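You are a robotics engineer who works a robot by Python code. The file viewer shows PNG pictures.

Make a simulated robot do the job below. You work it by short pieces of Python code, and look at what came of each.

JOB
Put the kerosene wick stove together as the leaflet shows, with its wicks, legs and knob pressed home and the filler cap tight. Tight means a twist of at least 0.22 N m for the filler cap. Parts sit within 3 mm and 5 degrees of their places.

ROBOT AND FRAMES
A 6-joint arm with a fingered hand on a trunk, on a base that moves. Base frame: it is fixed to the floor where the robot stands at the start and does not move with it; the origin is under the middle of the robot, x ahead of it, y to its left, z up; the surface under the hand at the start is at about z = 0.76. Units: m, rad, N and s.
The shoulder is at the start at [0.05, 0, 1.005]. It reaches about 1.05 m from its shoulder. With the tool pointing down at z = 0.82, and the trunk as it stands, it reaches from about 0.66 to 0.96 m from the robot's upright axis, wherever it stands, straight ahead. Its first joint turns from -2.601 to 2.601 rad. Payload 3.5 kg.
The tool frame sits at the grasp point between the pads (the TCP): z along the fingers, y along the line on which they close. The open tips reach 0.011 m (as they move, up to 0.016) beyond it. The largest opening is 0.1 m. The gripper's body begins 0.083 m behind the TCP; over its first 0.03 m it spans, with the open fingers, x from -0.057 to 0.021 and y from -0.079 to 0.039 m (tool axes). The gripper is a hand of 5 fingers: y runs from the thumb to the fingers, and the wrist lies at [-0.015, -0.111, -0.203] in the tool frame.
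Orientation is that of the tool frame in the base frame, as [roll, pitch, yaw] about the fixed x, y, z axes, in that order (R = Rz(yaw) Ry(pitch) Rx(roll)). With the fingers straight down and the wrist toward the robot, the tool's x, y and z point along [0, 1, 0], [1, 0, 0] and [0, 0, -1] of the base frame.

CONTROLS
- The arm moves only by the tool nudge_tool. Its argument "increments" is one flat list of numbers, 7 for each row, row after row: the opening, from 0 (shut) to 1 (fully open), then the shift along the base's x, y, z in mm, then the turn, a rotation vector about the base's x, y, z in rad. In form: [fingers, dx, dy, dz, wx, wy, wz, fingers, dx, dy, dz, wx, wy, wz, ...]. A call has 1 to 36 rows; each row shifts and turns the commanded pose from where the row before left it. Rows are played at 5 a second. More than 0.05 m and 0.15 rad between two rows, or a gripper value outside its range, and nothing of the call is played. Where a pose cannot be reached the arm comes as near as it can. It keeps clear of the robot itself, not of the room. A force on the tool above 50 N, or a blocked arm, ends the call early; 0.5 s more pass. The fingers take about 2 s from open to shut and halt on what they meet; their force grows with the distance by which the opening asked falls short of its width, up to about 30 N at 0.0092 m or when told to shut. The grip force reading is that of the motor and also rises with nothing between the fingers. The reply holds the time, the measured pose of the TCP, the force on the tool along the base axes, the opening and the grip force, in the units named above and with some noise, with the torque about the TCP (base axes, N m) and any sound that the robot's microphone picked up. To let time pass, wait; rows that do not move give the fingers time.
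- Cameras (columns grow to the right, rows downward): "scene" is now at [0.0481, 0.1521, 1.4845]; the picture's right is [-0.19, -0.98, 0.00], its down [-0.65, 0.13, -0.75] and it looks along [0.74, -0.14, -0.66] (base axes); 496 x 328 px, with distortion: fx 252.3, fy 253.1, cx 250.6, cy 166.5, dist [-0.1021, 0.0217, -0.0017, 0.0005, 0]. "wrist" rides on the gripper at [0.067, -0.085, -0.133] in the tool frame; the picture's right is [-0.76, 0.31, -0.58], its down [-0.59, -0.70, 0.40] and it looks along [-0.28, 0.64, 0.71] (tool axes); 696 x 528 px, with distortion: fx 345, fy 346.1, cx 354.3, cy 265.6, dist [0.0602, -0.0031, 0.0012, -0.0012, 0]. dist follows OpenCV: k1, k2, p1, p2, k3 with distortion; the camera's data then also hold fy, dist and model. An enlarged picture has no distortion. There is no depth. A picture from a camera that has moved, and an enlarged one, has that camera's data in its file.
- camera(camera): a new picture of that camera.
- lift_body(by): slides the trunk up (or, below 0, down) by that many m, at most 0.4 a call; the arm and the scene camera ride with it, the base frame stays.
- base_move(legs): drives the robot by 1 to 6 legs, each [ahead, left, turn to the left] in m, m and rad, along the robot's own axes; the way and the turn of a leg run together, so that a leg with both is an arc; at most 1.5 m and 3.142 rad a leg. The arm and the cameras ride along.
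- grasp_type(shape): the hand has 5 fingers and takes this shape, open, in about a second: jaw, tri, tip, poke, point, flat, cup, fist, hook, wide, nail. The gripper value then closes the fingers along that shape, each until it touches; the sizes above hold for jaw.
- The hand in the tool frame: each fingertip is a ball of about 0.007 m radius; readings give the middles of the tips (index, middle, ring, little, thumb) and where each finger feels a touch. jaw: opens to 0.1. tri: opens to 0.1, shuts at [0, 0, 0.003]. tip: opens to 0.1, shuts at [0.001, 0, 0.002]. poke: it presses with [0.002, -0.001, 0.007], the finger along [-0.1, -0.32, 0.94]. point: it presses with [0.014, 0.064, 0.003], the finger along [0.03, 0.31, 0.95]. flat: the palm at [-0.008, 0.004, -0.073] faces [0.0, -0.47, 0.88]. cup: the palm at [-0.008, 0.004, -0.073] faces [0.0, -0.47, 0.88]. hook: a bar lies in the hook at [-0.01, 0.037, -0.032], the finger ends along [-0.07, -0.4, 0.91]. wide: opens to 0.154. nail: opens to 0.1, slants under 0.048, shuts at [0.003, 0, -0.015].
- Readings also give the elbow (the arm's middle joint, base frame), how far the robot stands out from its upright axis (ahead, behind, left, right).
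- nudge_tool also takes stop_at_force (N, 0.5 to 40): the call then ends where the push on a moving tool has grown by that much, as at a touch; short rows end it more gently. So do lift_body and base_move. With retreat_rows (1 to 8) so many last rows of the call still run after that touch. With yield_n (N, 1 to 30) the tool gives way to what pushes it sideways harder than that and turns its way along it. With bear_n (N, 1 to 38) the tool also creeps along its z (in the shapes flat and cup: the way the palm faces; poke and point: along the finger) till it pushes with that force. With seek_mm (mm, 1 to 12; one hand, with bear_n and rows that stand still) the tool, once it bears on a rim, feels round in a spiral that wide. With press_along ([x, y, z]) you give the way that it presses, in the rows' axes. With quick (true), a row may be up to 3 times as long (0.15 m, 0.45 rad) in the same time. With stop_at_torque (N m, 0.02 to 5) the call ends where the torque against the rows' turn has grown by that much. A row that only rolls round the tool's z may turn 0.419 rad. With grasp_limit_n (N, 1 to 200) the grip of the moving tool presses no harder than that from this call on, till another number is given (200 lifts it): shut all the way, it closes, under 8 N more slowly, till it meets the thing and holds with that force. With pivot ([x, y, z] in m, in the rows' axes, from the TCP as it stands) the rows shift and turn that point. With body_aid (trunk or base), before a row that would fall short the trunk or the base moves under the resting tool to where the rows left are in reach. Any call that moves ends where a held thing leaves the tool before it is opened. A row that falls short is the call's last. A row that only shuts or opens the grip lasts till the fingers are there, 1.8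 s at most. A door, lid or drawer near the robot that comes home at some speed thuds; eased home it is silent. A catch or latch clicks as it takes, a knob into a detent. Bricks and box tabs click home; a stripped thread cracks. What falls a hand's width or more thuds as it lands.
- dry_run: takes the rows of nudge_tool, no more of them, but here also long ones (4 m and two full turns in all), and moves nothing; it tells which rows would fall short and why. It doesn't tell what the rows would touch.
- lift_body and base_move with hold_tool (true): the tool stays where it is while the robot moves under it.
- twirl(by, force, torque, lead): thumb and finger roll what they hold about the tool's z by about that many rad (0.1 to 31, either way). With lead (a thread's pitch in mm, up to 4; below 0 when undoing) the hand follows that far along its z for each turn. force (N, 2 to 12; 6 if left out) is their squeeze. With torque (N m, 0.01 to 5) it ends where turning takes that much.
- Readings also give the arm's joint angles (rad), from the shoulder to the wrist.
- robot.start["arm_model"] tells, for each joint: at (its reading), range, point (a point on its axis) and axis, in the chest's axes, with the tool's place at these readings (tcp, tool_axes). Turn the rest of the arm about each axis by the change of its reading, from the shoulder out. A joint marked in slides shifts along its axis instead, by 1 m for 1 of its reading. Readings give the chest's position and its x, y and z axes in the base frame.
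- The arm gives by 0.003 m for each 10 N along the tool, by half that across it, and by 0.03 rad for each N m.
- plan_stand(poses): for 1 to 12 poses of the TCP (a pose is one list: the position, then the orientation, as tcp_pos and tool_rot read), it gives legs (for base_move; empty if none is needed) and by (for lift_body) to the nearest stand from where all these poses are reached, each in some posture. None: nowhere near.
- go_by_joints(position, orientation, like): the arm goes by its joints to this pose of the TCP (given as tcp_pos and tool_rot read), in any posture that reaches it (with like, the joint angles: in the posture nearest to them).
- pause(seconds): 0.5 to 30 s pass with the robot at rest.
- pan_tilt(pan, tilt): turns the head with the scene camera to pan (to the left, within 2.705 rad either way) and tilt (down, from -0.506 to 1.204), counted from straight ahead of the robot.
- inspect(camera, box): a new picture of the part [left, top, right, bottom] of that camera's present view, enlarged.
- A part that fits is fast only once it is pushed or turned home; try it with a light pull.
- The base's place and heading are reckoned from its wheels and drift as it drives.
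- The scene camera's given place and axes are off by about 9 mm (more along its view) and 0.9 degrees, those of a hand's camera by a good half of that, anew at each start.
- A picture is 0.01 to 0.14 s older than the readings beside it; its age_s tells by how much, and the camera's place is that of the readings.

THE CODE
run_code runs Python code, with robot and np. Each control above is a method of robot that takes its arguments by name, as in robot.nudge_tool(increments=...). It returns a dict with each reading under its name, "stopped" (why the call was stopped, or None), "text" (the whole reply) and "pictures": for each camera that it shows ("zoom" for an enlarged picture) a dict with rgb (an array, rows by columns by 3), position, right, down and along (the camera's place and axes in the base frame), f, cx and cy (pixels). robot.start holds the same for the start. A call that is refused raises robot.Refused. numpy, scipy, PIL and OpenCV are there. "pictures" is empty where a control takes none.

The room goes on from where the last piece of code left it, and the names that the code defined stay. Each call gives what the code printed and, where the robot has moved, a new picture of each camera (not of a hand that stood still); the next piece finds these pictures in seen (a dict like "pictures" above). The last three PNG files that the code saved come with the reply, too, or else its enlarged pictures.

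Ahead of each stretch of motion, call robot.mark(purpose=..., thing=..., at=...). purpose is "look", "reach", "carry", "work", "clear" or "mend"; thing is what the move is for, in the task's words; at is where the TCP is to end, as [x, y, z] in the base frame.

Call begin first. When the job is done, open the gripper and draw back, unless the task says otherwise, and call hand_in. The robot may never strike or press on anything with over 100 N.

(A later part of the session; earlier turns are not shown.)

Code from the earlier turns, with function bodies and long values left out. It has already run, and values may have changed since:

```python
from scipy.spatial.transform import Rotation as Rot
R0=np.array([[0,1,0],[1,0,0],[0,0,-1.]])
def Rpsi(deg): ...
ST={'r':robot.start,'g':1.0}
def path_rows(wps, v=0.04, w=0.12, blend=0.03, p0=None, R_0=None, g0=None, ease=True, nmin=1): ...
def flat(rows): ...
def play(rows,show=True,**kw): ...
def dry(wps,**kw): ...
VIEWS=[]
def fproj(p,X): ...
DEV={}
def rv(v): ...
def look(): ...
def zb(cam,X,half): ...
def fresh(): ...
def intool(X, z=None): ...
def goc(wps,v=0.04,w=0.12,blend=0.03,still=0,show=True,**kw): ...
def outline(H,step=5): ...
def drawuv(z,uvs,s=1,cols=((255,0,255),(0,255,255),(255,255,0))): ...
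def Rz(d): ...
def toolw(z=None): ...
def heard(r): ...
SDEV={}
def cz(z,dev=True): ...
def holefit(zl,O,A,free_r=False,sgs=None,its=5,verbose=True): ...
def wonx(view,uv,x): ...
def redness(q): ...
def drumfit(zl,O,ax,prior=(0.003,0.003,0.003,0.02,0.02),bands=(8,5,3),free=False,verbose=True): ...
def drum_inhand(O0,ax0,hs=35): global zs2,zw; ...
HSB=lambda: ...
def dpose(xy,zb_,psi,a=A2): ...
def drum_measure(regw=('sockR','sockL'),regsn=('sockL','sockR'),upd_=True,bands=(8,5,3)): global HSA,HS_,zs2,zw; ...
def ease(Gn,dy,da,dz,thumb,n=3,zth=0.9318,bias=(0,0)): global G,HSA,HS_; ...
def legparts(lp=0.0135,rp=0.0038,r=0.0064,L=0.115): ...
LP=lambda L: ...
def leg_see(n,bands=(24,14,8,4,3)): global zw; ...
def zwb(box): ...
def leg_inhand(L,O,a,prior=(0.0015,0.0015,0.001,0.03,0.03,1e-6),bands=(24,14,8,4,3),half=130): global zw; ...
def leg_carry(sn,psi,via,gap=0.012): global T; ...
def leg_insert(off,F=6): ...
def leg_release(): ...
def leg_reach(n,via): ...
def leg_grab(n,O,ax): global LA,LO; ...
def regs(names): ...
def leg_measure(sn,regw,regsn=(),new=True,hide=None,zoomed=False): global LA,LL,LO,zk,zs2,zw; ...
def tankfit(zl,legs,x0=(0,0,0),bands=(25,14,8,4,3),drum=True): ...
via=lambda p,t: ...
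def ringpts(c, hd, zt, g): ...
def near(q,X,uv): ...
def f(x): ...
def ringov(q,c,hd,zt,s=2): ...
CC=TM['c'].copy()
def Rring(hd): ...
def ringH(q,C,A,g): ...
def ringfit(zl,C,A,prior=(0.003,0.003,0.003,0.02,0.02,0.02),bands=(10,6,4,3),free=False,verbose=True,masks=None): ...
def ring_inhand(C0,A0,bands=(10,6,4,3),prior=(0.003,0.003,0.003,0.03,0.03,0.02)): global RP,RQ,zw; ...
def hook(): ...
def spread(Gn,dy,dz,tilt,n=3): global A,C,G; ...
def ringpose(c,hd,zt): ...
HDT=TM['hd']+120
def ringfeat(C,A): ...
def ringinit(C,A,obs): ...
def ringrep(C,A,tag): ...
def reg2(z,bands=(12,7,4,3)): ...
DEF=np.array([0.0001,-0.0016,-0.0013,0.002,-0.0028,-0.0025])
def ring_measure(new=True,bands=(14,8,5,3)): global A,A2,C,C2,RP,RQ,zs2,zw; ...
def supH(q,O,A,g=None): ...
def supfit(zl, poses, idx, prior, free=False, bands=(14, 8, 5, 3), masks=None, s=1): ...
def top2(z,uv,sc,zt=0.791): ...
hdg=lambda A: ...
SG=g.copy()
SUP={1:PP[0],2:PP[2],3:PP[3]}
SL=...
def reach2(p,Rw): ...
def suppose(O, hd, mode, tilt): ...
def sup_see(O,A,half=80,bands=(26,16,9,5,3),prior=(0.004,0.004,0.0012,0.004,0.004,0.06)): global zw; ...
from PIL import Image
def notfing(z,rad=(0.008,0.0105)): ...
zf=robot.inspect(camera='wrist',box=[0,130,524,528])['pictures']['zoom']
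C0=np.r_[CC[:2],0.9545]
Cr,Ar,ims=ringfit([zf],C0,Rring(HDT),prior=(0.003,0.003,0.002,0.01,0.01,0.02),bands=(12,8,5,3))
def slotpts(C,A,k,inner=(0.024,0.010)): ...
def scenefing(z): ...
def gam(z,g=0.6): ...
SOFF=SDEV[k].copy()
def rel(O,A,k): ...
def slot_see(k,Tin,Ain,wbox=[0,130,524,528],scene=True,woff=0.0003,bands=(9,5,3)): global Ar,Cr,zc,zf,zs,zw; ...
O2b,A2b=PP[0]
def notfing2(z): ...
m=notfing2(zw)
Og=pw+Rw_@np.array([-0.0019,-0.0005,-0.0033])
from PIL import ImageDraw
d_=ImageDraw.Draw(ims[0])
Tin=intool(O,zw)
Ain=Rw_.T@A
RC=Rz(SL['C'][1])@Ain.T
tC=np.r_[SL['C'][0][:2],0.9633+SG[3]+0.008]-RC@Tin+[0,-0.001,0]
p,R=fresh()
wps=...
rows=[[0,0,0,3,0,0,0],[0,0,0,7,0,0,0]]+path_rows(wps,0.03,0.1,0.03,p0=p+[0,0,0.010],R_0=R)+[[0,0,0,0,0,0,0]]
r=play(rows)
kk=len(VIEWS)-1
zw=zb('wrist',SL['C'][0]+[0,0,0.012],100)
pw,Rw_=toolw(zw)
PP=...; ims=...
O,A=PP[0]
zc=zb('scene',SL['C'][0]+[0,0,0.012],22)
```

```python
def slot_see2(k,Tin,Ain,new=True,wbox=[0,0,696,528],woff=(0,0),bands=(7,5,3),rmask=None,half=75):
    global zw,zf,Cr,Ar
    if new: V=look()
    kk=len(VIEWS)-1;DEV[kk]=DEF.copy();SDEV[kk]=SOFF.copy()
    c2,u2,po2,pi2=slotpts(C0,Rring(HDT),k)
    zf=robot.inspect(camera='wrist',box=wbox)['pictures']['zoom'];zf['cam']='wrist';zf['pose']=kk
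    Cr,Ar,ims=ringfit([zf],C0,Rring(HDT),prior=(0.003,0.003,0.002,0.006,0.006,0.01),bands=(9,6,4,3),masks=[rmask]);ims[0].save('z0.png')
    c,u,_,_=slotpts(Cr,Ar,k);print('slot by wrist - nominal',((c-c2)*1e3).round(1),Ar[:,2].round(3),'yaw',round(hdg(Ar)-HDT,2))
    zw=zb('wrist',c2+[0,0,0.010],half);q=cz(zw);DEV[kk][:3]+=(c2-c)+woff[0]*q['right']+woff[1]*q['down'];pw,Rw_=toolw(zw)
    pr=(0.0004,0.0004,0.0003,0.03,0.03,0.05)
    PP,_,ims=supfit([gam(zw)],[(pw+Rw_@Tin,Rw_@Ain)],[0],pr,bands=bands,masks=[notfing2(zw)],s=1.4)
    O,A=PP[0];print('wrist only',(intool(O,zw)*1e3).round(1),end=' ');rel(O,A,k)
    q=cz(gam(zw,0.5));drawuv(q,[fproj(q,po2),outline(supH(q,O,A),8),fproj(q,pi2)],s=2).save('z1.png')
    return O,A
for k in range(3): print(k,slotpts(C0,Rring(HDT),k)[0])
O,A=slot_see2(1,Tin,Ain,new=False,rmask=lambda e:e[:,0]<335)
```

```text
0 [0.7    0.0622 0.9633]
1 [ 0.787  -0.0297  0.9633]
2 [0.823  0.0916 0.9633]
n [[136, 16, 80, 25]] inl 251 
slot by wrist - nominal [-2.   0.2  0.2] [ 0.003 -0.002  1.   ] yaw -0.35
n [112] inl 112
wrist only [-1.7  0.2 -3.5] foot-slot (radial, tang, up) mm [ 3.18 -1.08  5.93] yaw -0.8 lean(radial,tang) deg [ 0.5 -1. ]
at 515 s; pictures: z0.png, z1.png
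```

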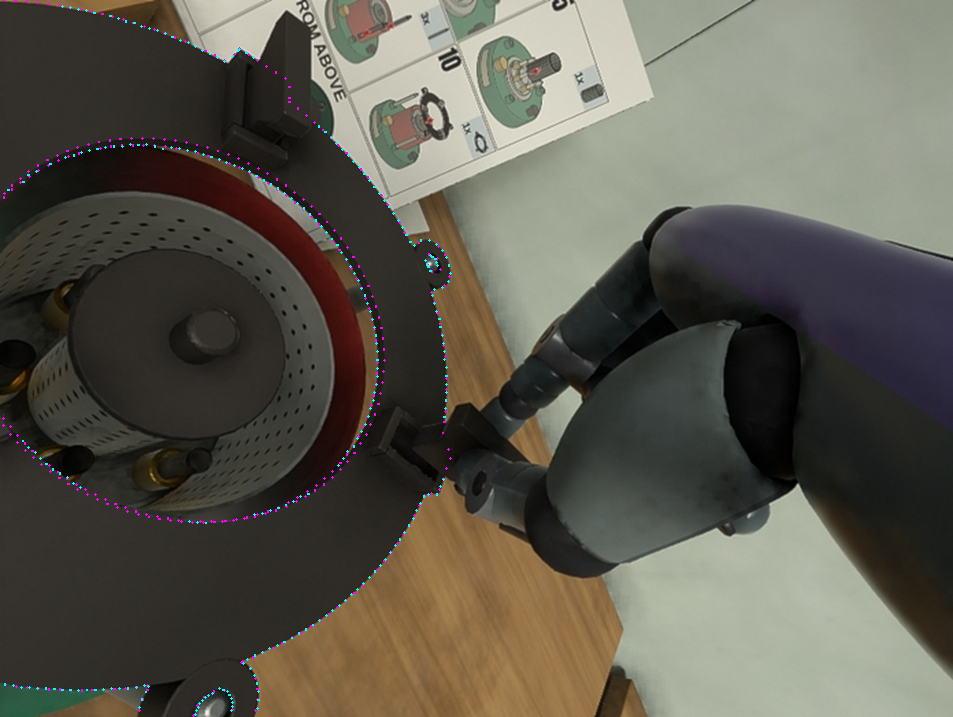

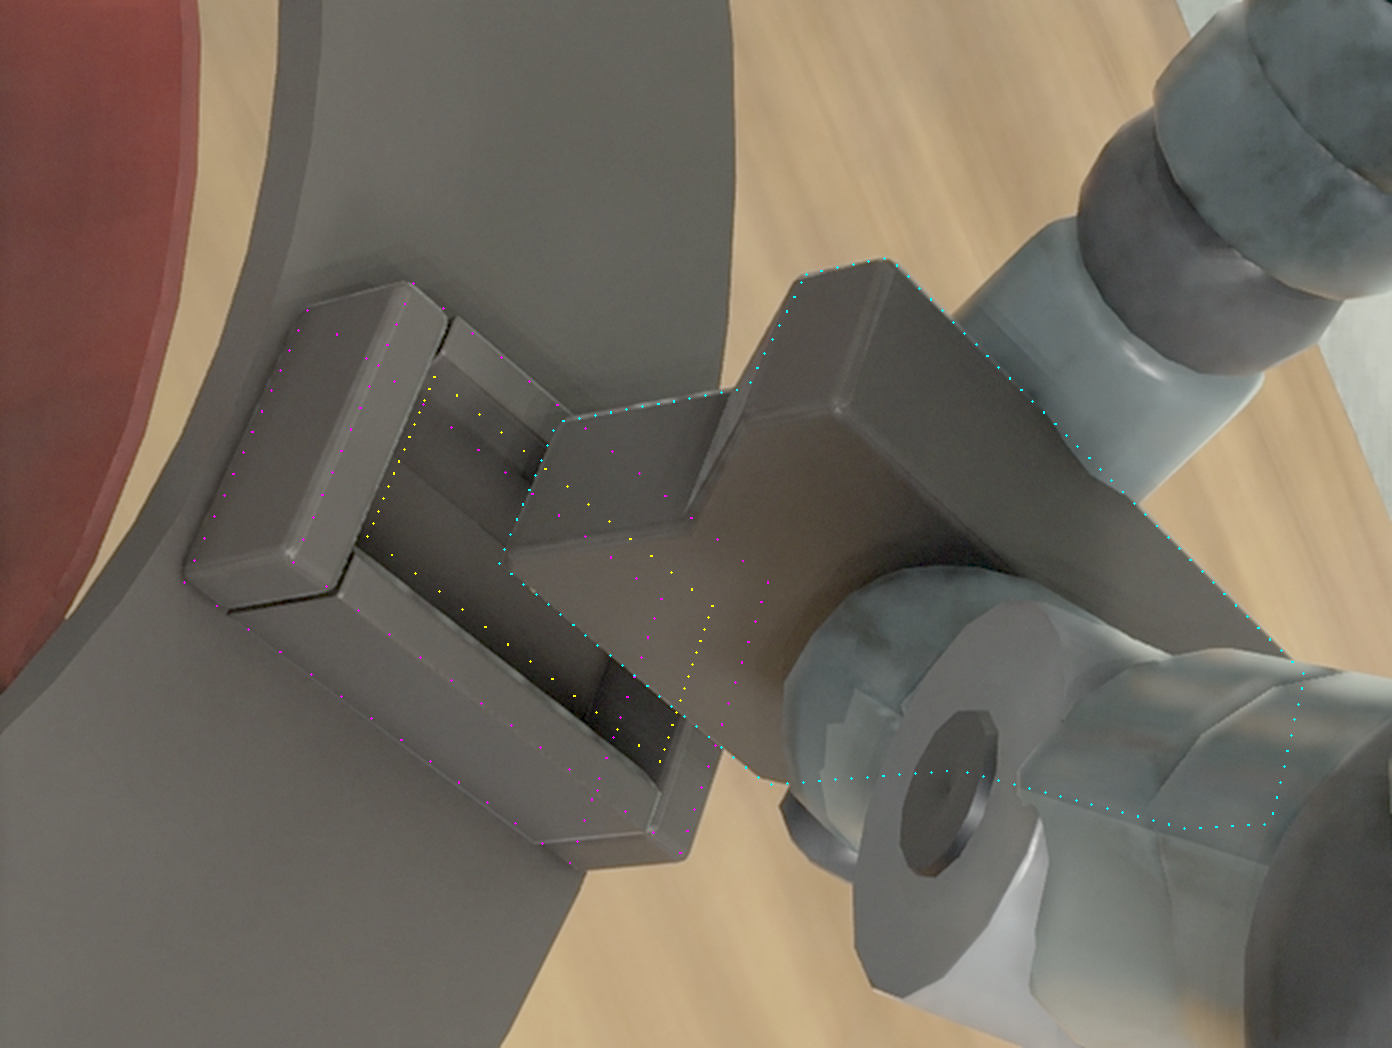

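```python
def corr(O,A,k,h,frot=1.0):
    c2,u2,_,_=slotpts(C0,Rring(HDT),k);pw,Rw_=toolw(zw);foot=O-A[:,2]*SG[3]
    hd=np.degrees(np.arctan2(u2[1],u2[0]));dy=(hd-hdg(A)+90)%180-90
    w=Rot.from_matrix(Rz(hdg(A)+dy)@A.T).as_rotvec()*frot
    piv=foot-pw;d=c2+[0,0,h]-foot+piv-rv(w)@piv
    return d,w
Tin=intool(O,zw);Ain=toolw(zw)[1].T@A
d,w=corr(O,A,1,0.0025,0.7);print(d*1e3,w)
rows=[[0,*(d*1e3*f),*(w*f)] for f in (0.45,0.4,0.15)]+[[0,0,0,0,0,0,0]]
r=play(rows,stop_at_force=3)
print(r['fingertips'],r.get('touch'))
O,A=slot_see2(1,Tin,Ain,rmask=lambda e:e[:,0]<335)
```

```text
[ 0.573   3.5841 -3.4257] [-0.0094  0.0104  0.0105]
t 515.9 p [ 0.7864 -0.0278  0.9931] tilt/psi [-17.42  -0.2    9.3 ] F [0.5, -0.5, -0.1] T [-0.02, 0.0, -0.01] gap 0.0046 gf 10.2 STOP: None
[[0.0014, 0.0088, 0.0021], [-0.0078, -0.0155, -0.0491], [-0.0235, -0.0189, -0.055], [-0.0315, -0.0172, -0.0634], [0.0007, -0.0089, 0.0018]] [[0.0006, 0.0049, 0.0017], None, None, None, [0.0012, -0.0041, 0.0019]]
view 166 cam in tool [  64.8  -84.5 -133.2]
n [[139, 11, 82, 15]] inl 238 
slot by wrist - nominal [-1.  -0.8 -0.4] [0.003 0.    1.   ] yaw -0.35
n [113] inl 117
wrist only [-1.5  0.3 -3.5] foot-slot (radial, tang, up) mm [0.62 1.88 4.  ] yaw -1.2 lean(radial,tang) deg [-0.3 -0.7]
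at 516 s; pictures: scene, wrist, z0.png, z1.png
```

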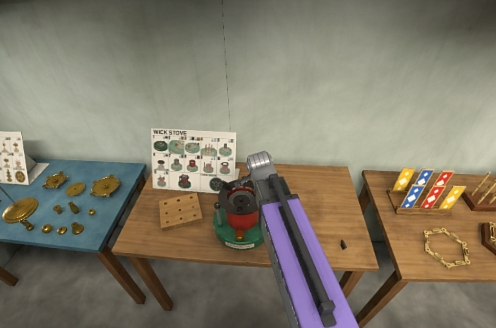

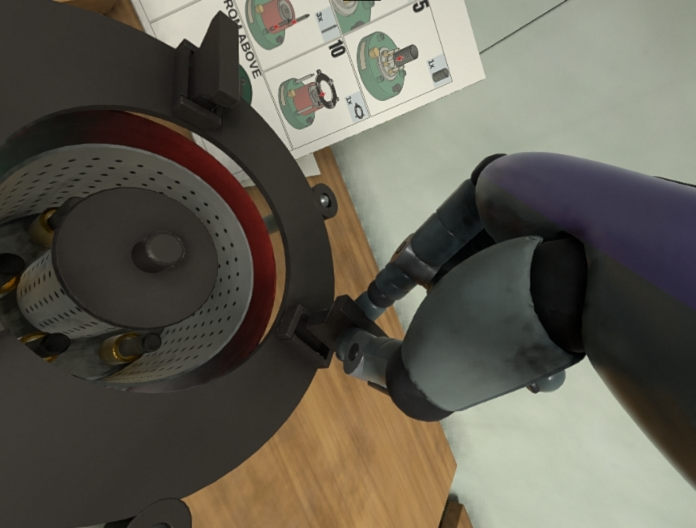

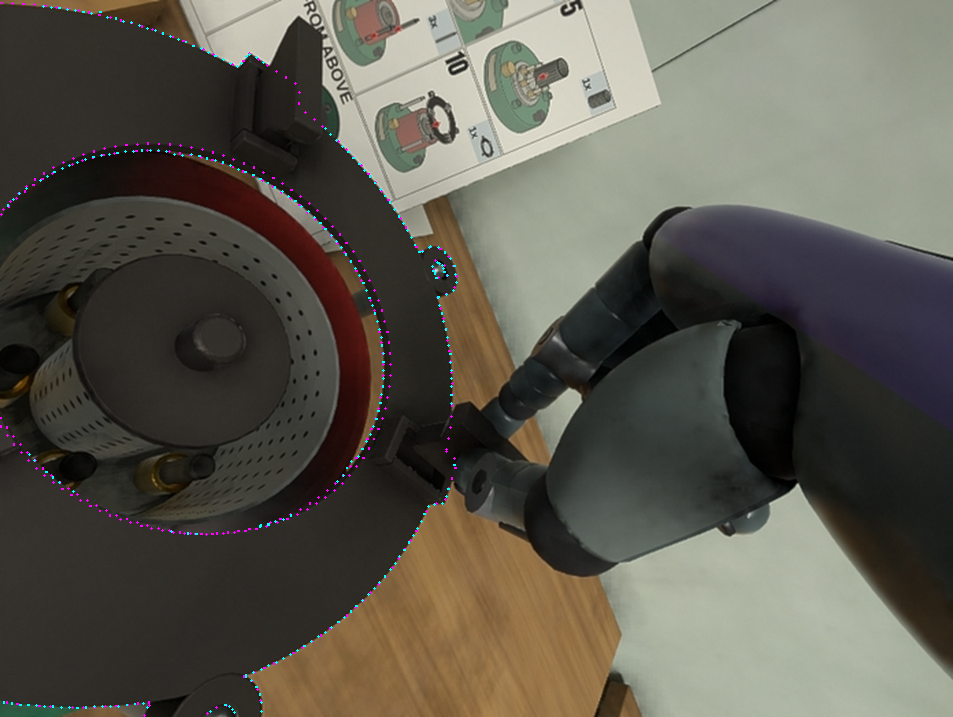

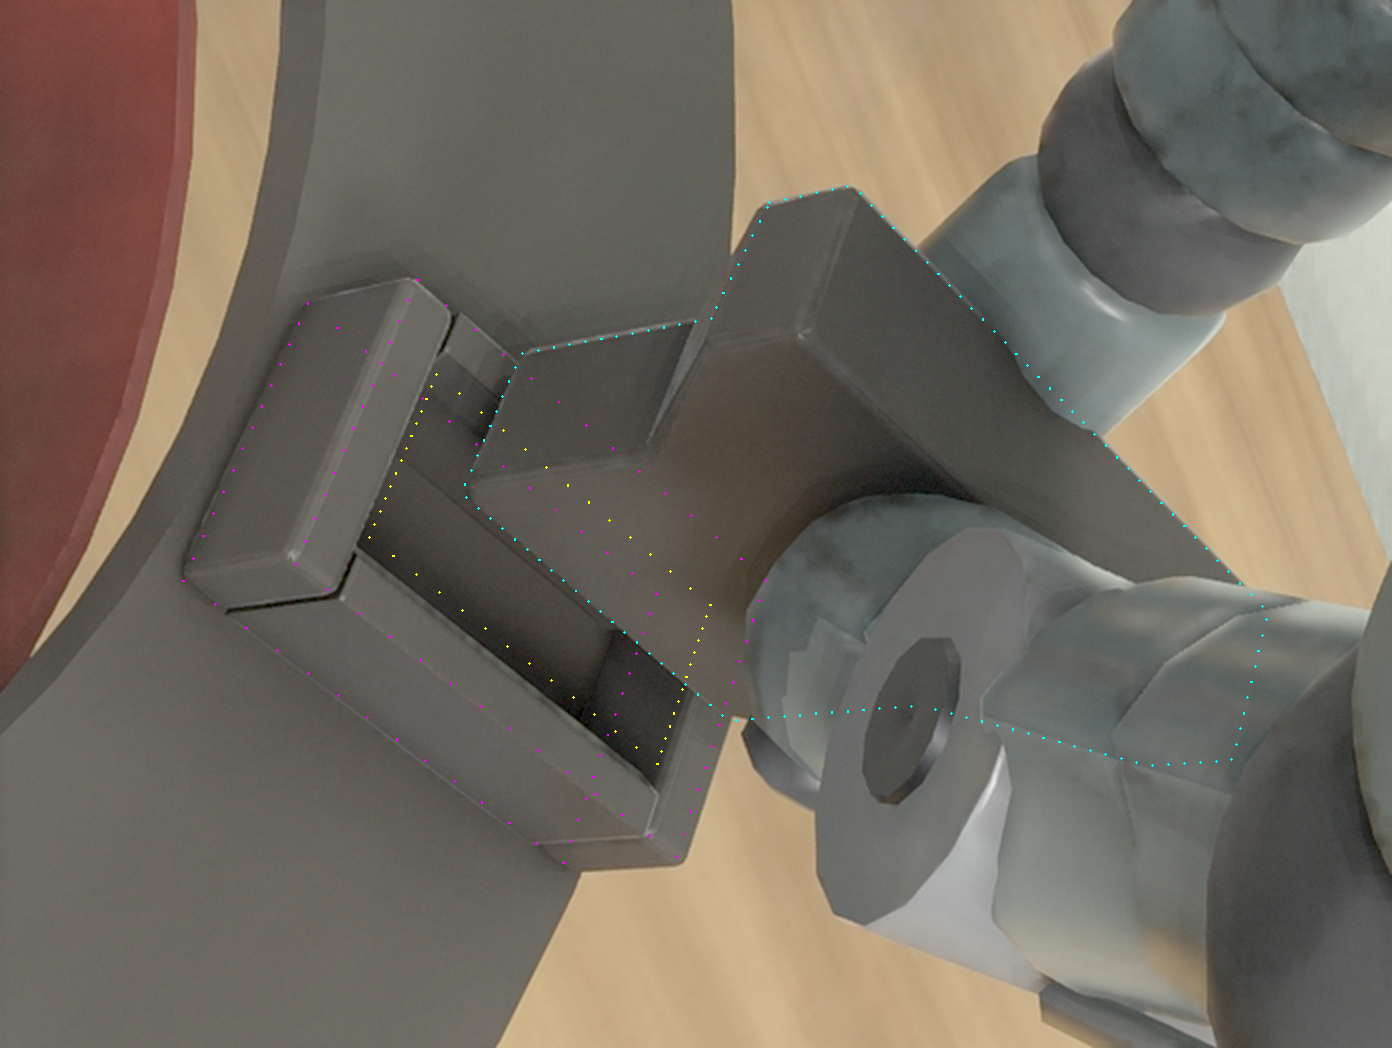

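```python
Tin=intool(O,zw);Ain=toolw(zw)[1].T@A
d,w=corr(O,A,1,0.004,0.5);d=d*0.72;d[2]=0;print(d*1e3,w)
rows=[[0,*(d*1e3*0.7+[0,0,-0.7]),*(w*0.7)],[0,*(d*1e3*0.3+[0,0,-1.2]),*(w*0.3)]]+[[0,0,0,-1.2,0,0,0]]*3+[[0,0,0,-1.8,0,0,0]]*3+[[0,0,0,-1.2,0,0,0]]*3
r=play(rows,stop_at_force=2.5)
print(r['fingertips'],r.get('touch'),heard(r))
O,A=slot_see2(1,Tin,Ain,rmask=lambda e:e[:,0]<335,bands=(6,4,3))
```

```text
[-1.3096  0.102   0.    ] [0.0008 0.0062 0.0106]
t 518.9 p [ 0.7845 -0.0277  0.9815] tilt/psi [-17.19   0.2    9.81] F [-0.8, 0.1, 0.4] T [-0.04, -0.03, 0.03] gap 0.0041 gf 9.8 STOP: stopped in row 11: the force on the tool changed by as much as was asked; the commanded pose now lies on the row's line, as far along as the tool got
[[0.0014, 0.0088, 0.0021], [-0.0078, -0.0155, -0.0491], [-0.0235, -0.0189, -0.055], [-0.0315, -0.0172, -0.0634], [-0.0001, -0.0091, 0.0023]] [[0.0011, 0.0052, 0.0018], None, None, None, [0.001, -0.0035, 0.0019]] []
view 167 cam in tool [  66.7  -85.  -132. ]
n [[98, 27, 90, 7]] inl 219 
slot by wrist - nominal [-1.3 -0.1 -1. ] [ 0.001 -0.001  1.   ] yaw -0.35
n [58] inl 57
wrist only [-1.3  0.4 -3.6] foot-slot (radial, tang, up) mm [-2.34 -1.26 -8.64] yaw 2.5 lean(radial,tang) deg [2.9 1.4]
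at 519 s; pictures: scene, wrist, z0.png, z1.png
```

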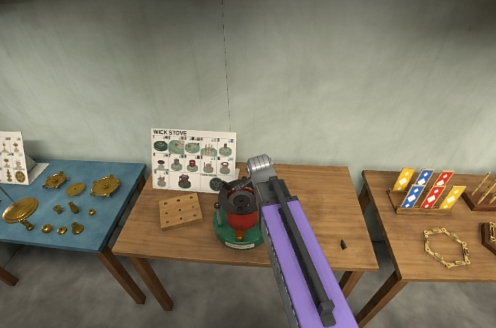

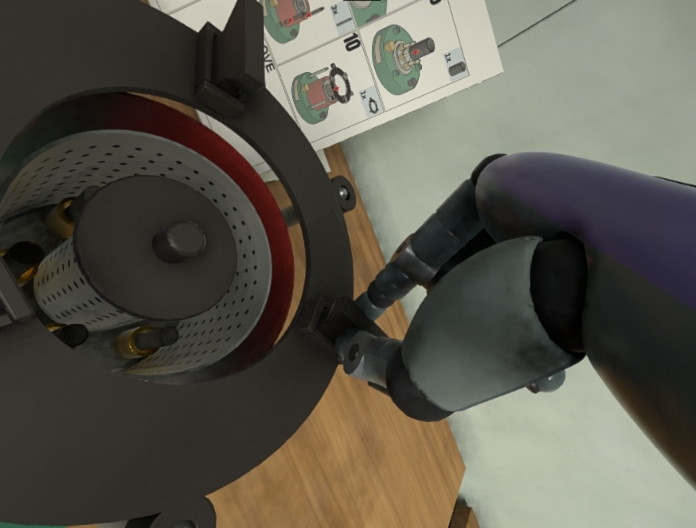

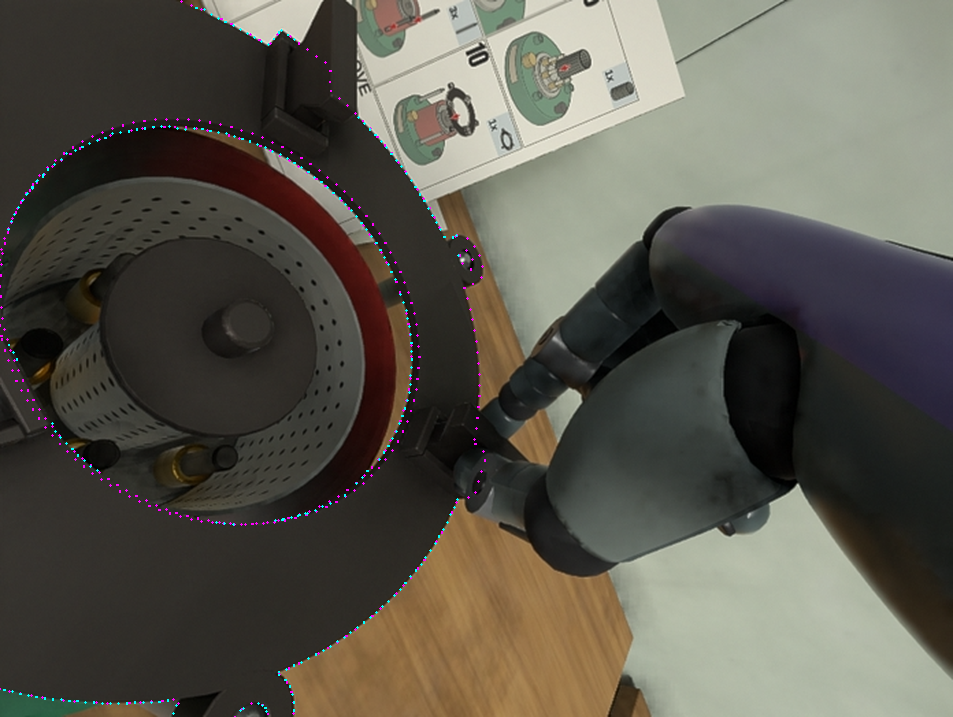

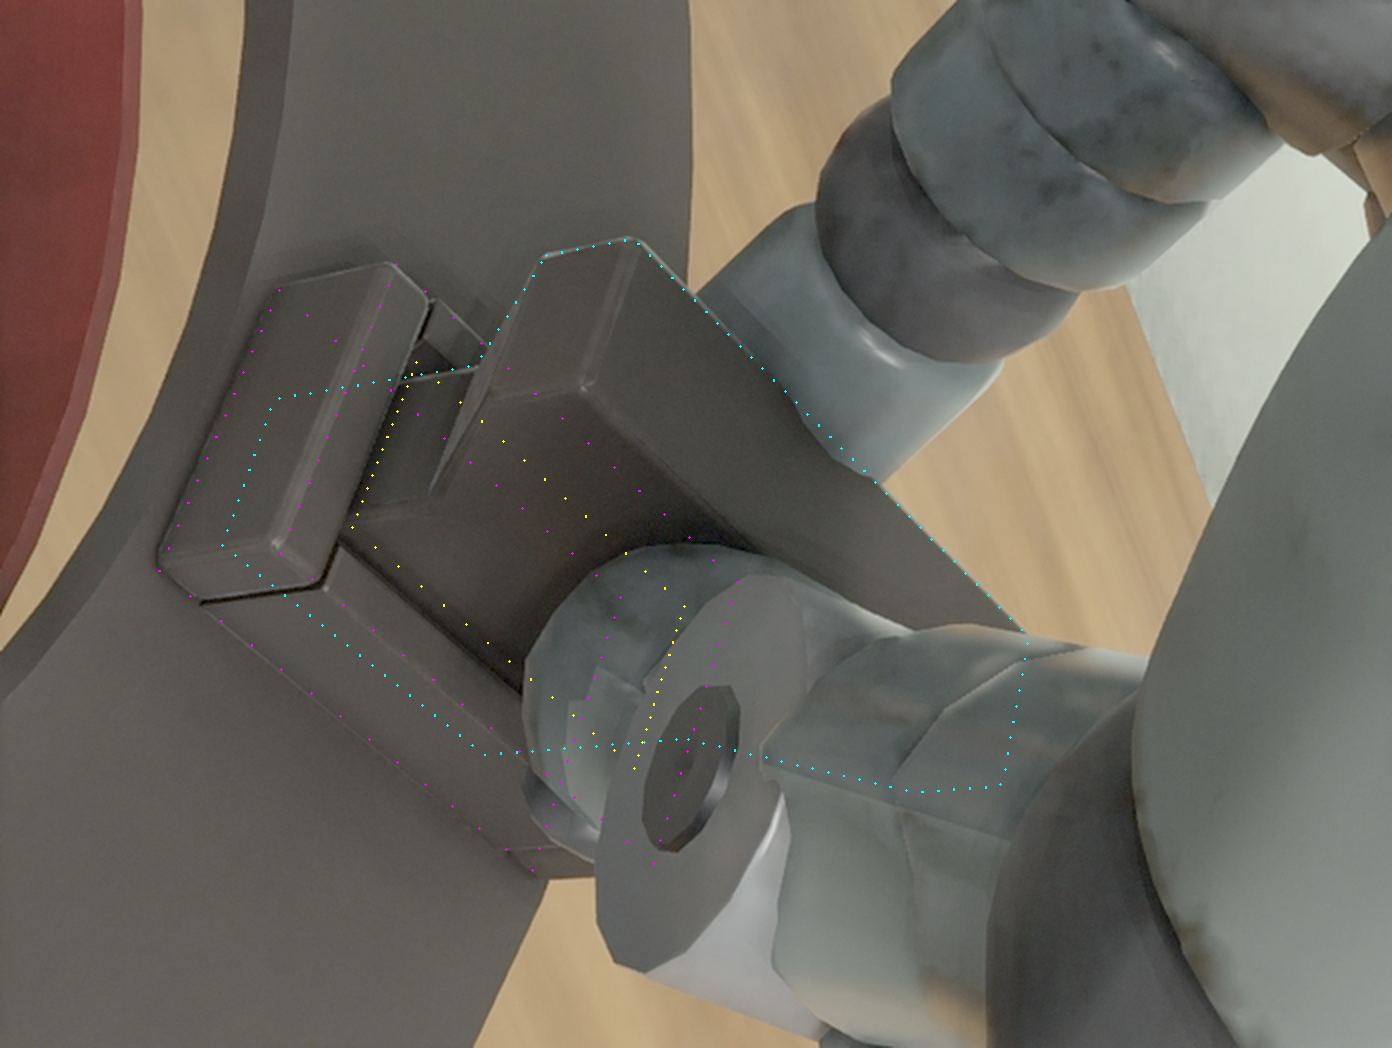

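```python
O3,A3=SUP[3]
PT=np.array([0.0009,0.0005,0.0025])
for tilt in (0,0.15,-0.15):
    R3=suppose(O3,0.9,'T',tilt);t3=O3-[0,0,0.0065]-R3@PT
    RB=suppose(O3,-16.55,'T',tilt);tB=np.r_[SL['B'][0][:2],0.984-0.0065]-RB@PT
    p,R=fresh()
    wps=[(p+[0,0,0.035],R,0.3),(np.array([0.73,-0.16,1.01]),Rpsi(35)@rv([0,-0.15,0]),0.3),(t3+[0.015,0.02,0.1],R3,0.3),(t3+[0,0,0.03],R3,0.3),(t3-[0,0,0.003],R3,0.3),(t3+[0,0,0.05],R3,0),(np.array([0.62,-0.15,0.99]),RB,0),(tB+[-0.01,-0.04,0.045],RB,0),(tB+[0,0,0.03],RB,0),(tB-[0,0,0.003],RB,0),(tB+[0,0,0.05],RB,0.3),(tB+[-0.03,-0.2,0.12],RB,1.0)]
    rows=[];pp,Rp=p,R
    for q,Rq,g in wps: rows.append([g,*((q-pp)*1e3),*Rot.from_matrix(Rq@Rp.T).as_rotvec()]);pp,Rp=q,Rq
    print(tilt,robot.dry_run(increments=flat(rows))['text'][:700]);print()
Image.new('RGB',(8,8)).save('z1.png')
```

```text
0 would fall short: row 8, 9, 12 (row 8: the arm would meet the robot's body; short by 0.151 m and 0.0 rad; no clear posture reaches the last pose from here; it does with the base 0.0 m ahead and -0.3 to the left; it does with the tool turned by [0.122, -0.227, 0.0] rad about the base axes; with body_aid the robot looks for a place from which the rows are in reach)
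fingertips at the last pose, as now bent (base frame): [[0.673, -0.13, 1.098], [0.675, -0.156, 1.149], [0.688, -0.164, 1.155], [0.697, -0.164, 1.163], [0.669, -0.148, 1.098]]

0.15 would fall short: row 7, 8, 9, 10, 11, 12 (row 7: the arm would meet the robot's body; short by 0.089 m and 0.105 rad; no clear posture reaches the last pose from here; it does with the base 0.0 m ahead and -0.3 to the left; it does with the tool turned by [0.244, -0.454, -0.052] rad about the base axes; with body_aid the robot looks for a place from which the rows are in reach)
fingertips at the last pose, as now bent (base frame): [[0.673, -0.13, 1.098], [0.682, -0.158, 1.147], [0.696, -0.166, 1.151], [0.706, -0.167, 1.158], [0.669, -0.148, 1.098]]

-0.15 would fall short: row 12 (row 12: the arm would meet the robot's body; short by 0.066 m and 0.0 rad; no clear posture reaches the last pose from here; it does with the base 0.141 m ahead and 0.141 to the left; it does with the tool turned by [0.122, -0.227, 0.035] rad about the base axes; with body_aid the robot looks for a place from which the rows are in reach)
fingertips at the last pose, as now bent (base frame): [[0.673, -0.13, 1.098], [0.667, -0.154, 1.15], [0.679, -0.161, 1.158], [0.687, -0.162, 1.168], [0.669, -0.148, 1.099]]
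at 519 s; pictures: scene, wrist, z1.png
```

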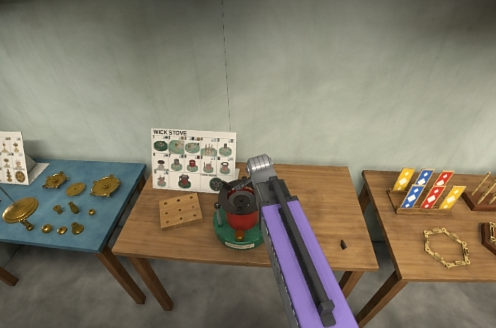

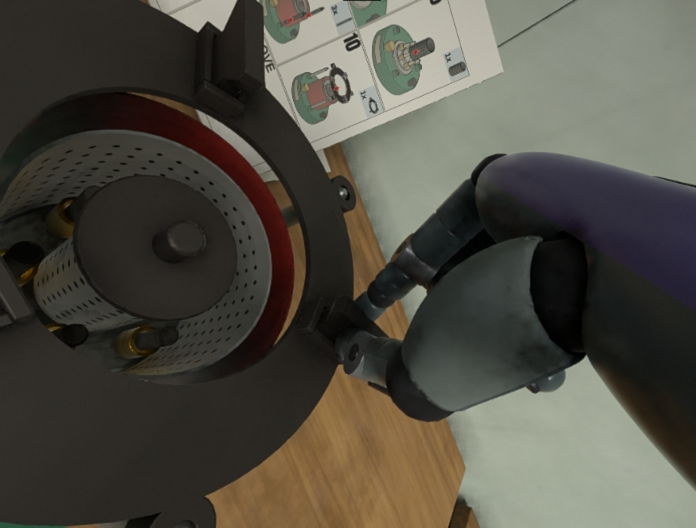

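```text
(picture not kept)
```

```python
def dryw(wps,p=None,R=None,v=0.07,w=0.25):
    if p is None: p,R=fresh()
    rows=path_rows(wps,v=v,w=w,blend=0,p0=p,R_0=R,ease=False)
    if len(rows)>36: return dryw(wps,p,R,v*1.15,w*1.15)
    print(len(rows),robot.dry_run(increments=flat(rows))['text'].split('\n')[0][:420])
for tilt in (-0.08,-0.15,-0.22,-0.3):
  for dpsi in (0,8):
    R3=suppose(O3,0.9,'T',tilt);t3=O3-[0,0,0.0065]-R3@PT
    RB=suppose(O3,-16.55+dpsi,'T',tilt);tB=np.r_[SL['B'][0][:2],0.984-0.0065]-RB@PT
    p,R=fresh()
    wps=[(p+[0,0,0.035],R,0.3),(np.array([0.74,-0.16,1.0]),Rpsi(30)@rv([0,-0.28,0]),0.3),(t3+[0.015,0.02,0.09],R3,0.3),(t3+[0,0,0.03],R3,0.3),(t3-[0,0,0.003],R3,0.3),(t3+[0,0,0.05],R3,0),(np.array([0.67,-0.15,0.99]),RB,0),(tB+[0,-0.04,0.045],RB,0),(tB+[0,0,0.03],RB,0),(tB-[0,0,0.003],RB,0),(tB+[0,0,0.045],RB,0.3),(np.array([0.76,-0.25,1.05]),Rpsi(35)@rv([0,-0.2,0]),1.0)]
    print(tilt,dpsi,end=' ');dryw(wps)
Image.new('RGB',(8,8)).save('z1.png')
```

```text
-0.08 0 22 every row is in reach
-0.08 8 22 every row is in reach
-0.15 0 22 every row is in reach
-0.15 8 22 every row is in reach
-0.22 0 22 every row is in reach
-0.22 8 22 every row is in reach
-0.3 0 22 every row is in reach
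-0.3 8 22 every row is in reach
at 519 s; pictures: scene, wrist, z1.png
```

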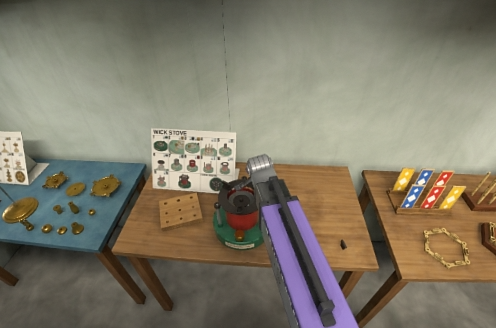

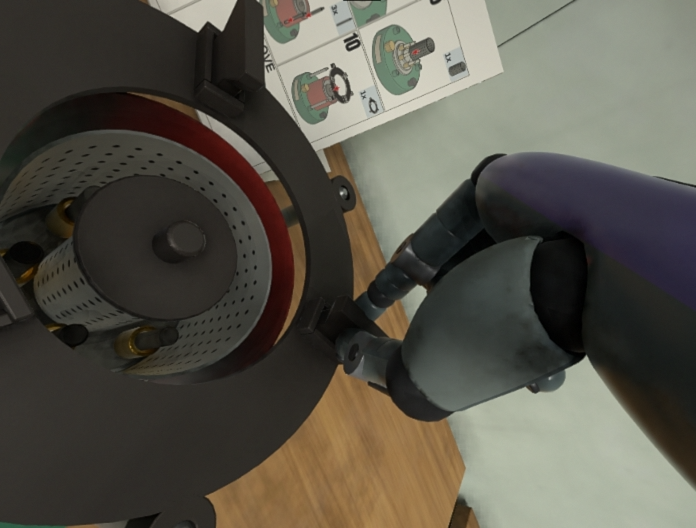

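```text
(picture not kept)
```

```python
p,R=fresh()
robot.mark(purpose='clear',thing='pan support',at=[float(x) for x in p+[0,0,0.035]])
r=play([[0.28,0,0,0,0,0,0]]);print(r['fingertips'],r.get('touch'))
ok=not any(t is not None for t in (r.get('touch') or []))
if ok:
    R3=suppose(O3,0.9,'T',-0.2);t3=O3-[0,0,0.0065]-R3@PT
    robot.mark(purpose='reach',thing='pan support',at=[float(x) for x in t3])
    p,R=fresh()
    r=goc([(p+[0,0,0.038],R,0.28),(np.array([0.74,-0.16,1.0]),Rpsi(30)@rv([0,-0.28,0]),0.3),(t3+[0.015,0.02,0.09],R3,0.34),(t3+[0,0,0.03],R3,0.34)],v=0.04,w=0.12,blend=0.025,still=1)
    O3,A3=sup_see(O3,A3,half=80,prior=(0.004,0.004,0.0012,0.006,0.006,0.06))
    regs([]);zc=zb('scene',np.r_[CC[:2],0.95],45);Image.fromarray(gam(zc)['rgb']).resize((1240,810),Image.LANCZOS).save('z2.png')
```

```text
t 520.6 p [ 0.7844 -0.0276  0.9813] tilt/psi [-17.19   0.2    9.81] F [0.5, 0.3, -0.1] T [0.0, 0.03, 0.01] gap 0.029 gf 0.1 STOP: None
[[-0.0008, 0.021, 0.0037], [-0.0094, -0.0117, -0.0334], [-0.0234, -0.0177, -0.041], [-0.0328, -0.0161, -0.0499], [0.0002, -0.021, 0.0025]] None
t 525.2 p [ 0.5756 -0.3367  0.8177] tilt/psi [-11.06  -0.03  91.13] F [0.4, 0.1, 0.3] T [0.03, -0.02, 0.04] gap 0.0352 gf 0.1 STOP: None
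   cam-based [ 0.5744 -0.3376  0.8166] [-11.26  -0.15  91.04] err mm [-1.  -1.8 -0.6]
view 168 cam in tool [  67.5  -85.9 -131.7]
n [182] inl 180
top [ 0.5717 -0.3346  0.7903] 0.7 in tool [ 7.7  3.  25.3] axis in tool [-0.982 -0.006  0.187]
scene reg: default
at 525 s; pictures: scene, wrist, z1.png, z2.png
```

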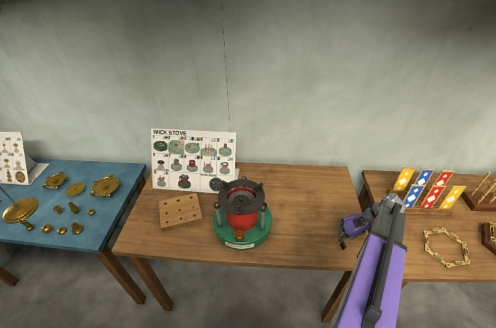

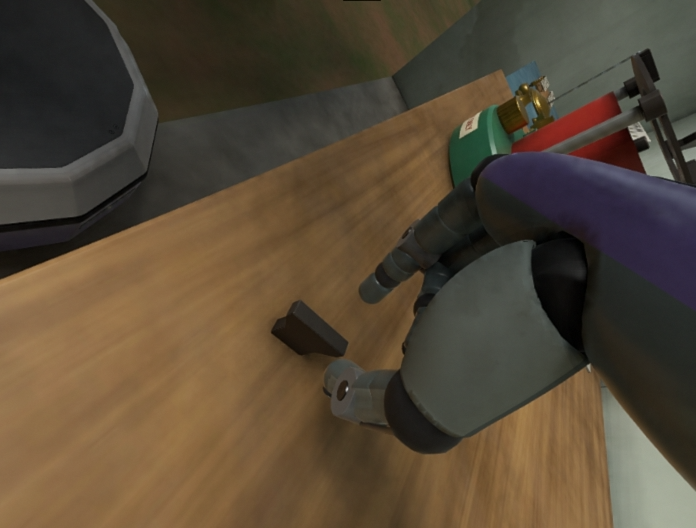

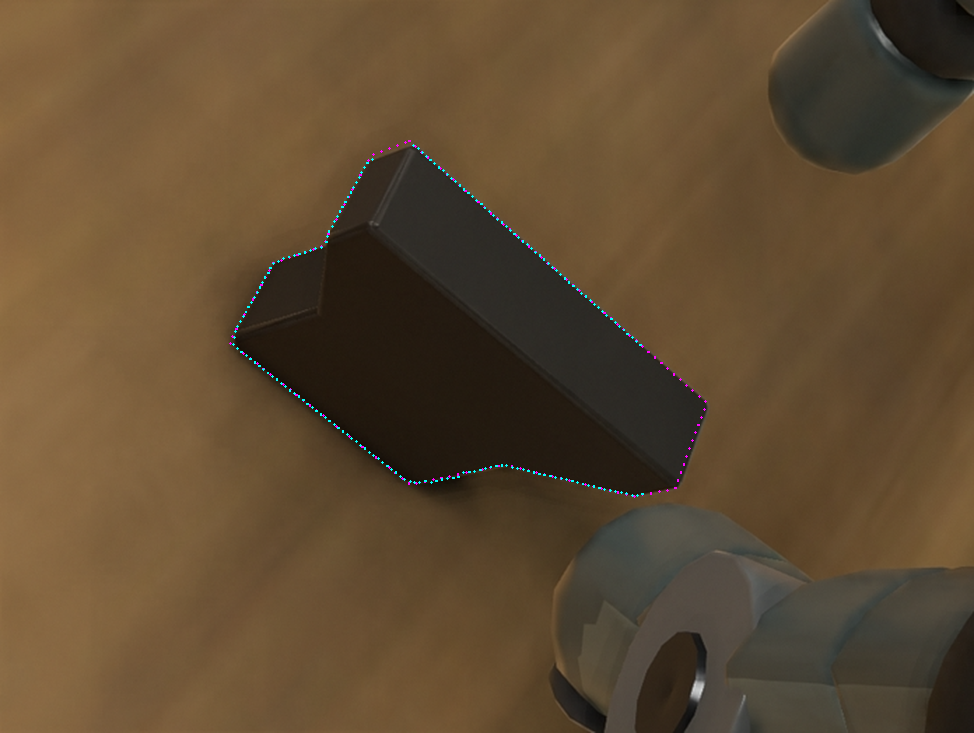

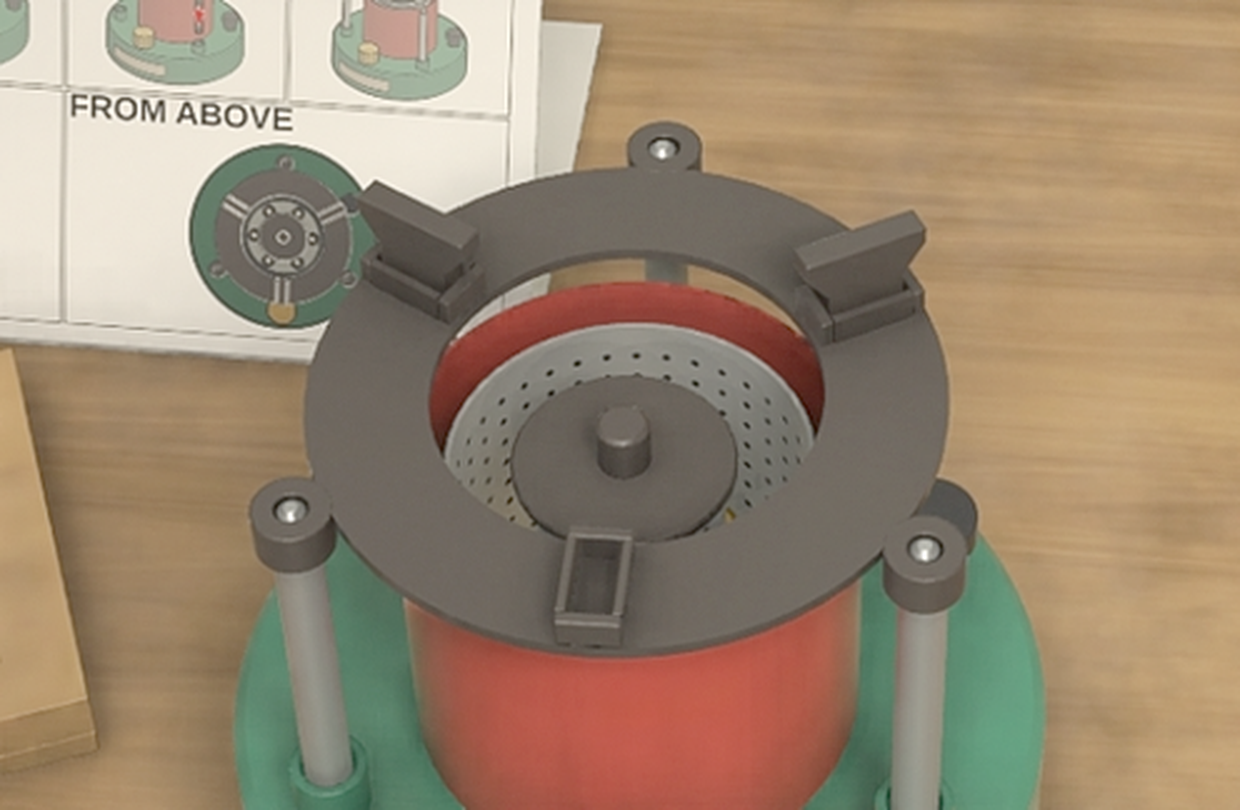

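```python
R3=suppose(O3,hdg(A3),'T',-0.2);p,R=fresh()
On=p+R@intool(O3,zw);t3=On-[0,0,0.0062]-R3@PT+[0,0,0.0005];print(t3)
robot.mark(purpose='reach',thing='pan support',at=[float(x) for x in t3])
r=goc([(t3+[0,0,0.012],R3,0.3),(t3,R3,0.22)],v=0.012,w=0.1,blend=0.004,still=1,stop_at_force=4)
print(r['fingertips'],r.get('touch'))
V=look();zw=zb('wrist',O3-[0,0,0.012],90)
PP,_,ims=supfit([zw],[(O3,A3)],[0],(0.003,0.003,0.0012,0.008,0.008,0.04),bands=(16,9,5,3),masks=[notfing(zw)],s=1.4);ims[0].save('z1.png')
O3b,A3b=PP[0];print(O3b,hdg(A3b),'pinch pt in tool',(intool(O3b-[0,0,0.0062],zw)*1e3).round(1))
```

```text
[ 0.5721 -0.3351  0.7872]
t 527.2 p [ 0.5727 -0.3346  0.7903] tilt/psi [-11.75   0.03  90.54] F [0.3, 0.3, 0.4] T [-0.01, -0.02, 0.02] gap 0.0252 gf 1.0 STOP: None
   cam-based [ 0.5731 -0.3344  0.7881] [-11.73  -0.03  90.61] err mm [0.9 0.7 0.9]
[[0.0011, 0.0146, 0.0037], [-0.0088, -0.0127, -0.0351], [-0.0226, -0.0171, -0.0432], [-0.0332, -0.0171, -0.0508], [0.0012, -0.0119, 0.0009]] None
view 169 cam in tool [  65.5  -85.  -130.7]
n [134] inl 142
[ 0.572  -0.335   0.7903] 0.5 pinch pt in tool [ 1.8 -0.6  3.7]
at 527 s; pictures: scene, wrist, z1.png
```

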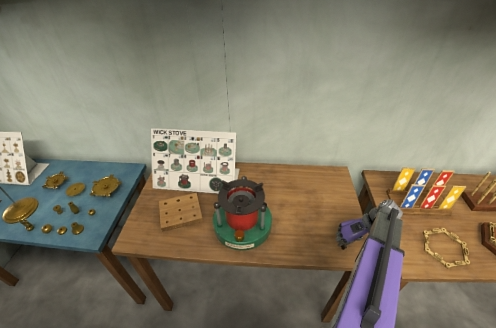

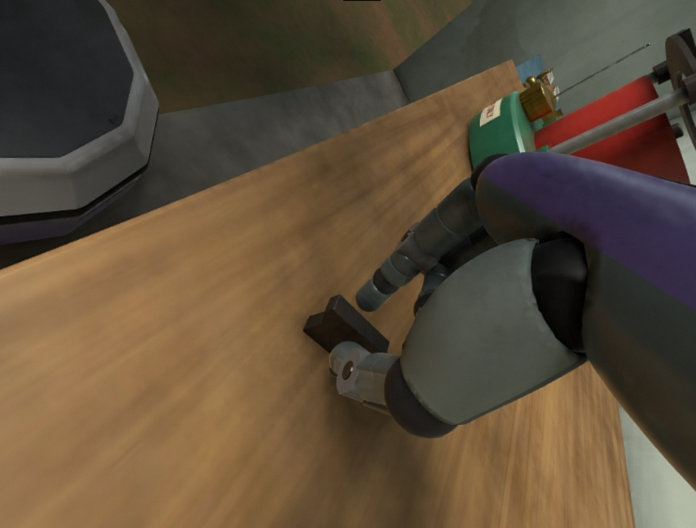

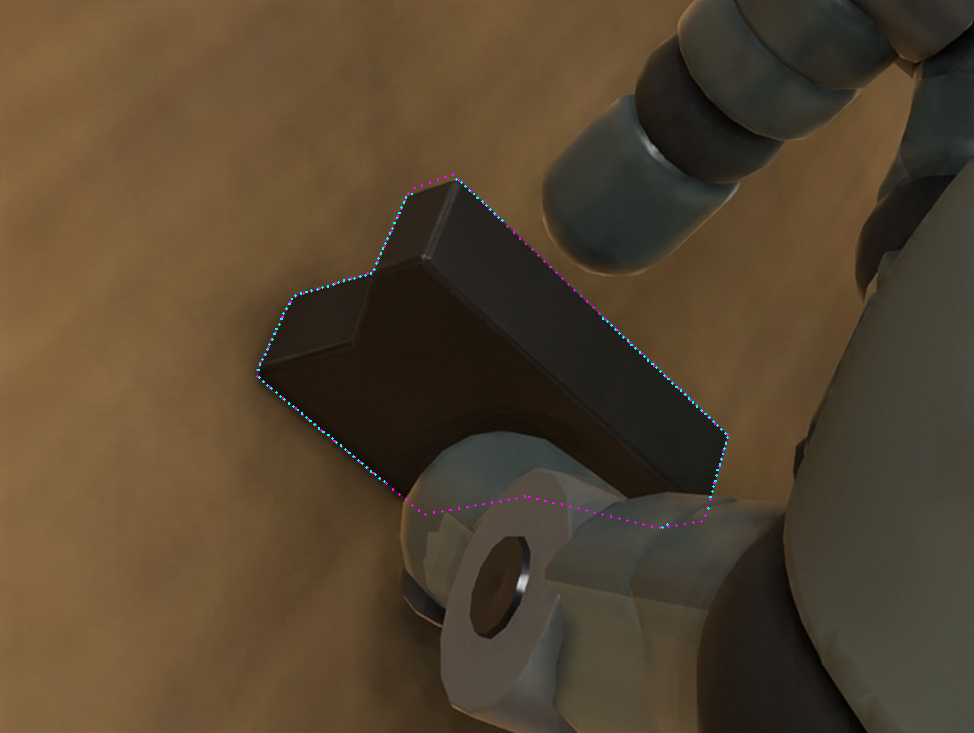

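```python
p,R=fresh();d=R@np.array([0.0004,-0.0008,0])+[0,0,-0.0015]
r=play([[0.22,*(d*1e3),0,0,0],[0.18,0,0,0,0,0,0],[0.0,0,0,0,0,0,0],[0.0,0,0,0,0,0,0]],grasp_limit_n=10)
print(r['fingertips'],r.get('touch'))
V=look();zw=zb('wrist',O3b-[0,0,0.012],90);pw,Rw_=toolw(zw)
PP,_,ims=supfit([gam(zw)],[(O3b,A3b)],[0],(0.002,0.002,0.0005,0.05,0.05,0.06),bands=(18,12,8,5,3),masks=[notfing2(zw)],s=1.4);ims[0].save('z1.png')
O,A=PP[0];print(O,hdg(A),A[:,2],(intool(O,zw)*1e3).round(1),(Rw_.T@A).round(3))
```

```text
t 529.3 p [ 0.5728 -0.3351  0.7882] tilt/psi [-11.75   0.03  90.54] F [0.0, -0.1, 0.3] T [0.0, 0.01, -0.01] gap 0.005 gf 9.7 STOP: None
[[0.0024, 0.0124, 0.0028], [-0.0094, -0.0106, -0.0333], [-0.0226, -0.0171, -0.0432], [-0.0324, -0.0177, -0.0505], [0.0013, -0.008, 0.0028]] [[0.001, 0.0075, 0.0033], None, None, None, [0.0004, -0.002, 0.0028]]
view 170 cam in tool [  65.4  -85.  -132.6]
n [107] inl 106
[ 0.5711 -0.3333  0.7931] 3.1 [-0.0154  0.0089  0.9998] [ 0.9  1.7 -5.3] [[-0.981  0.046 -0.188]
 [ 0.045  0.999  0.01 ]
 [ 0.189  0.002 -0.982]]
at 529 s; pictures: scene, wrist, z1.png
```

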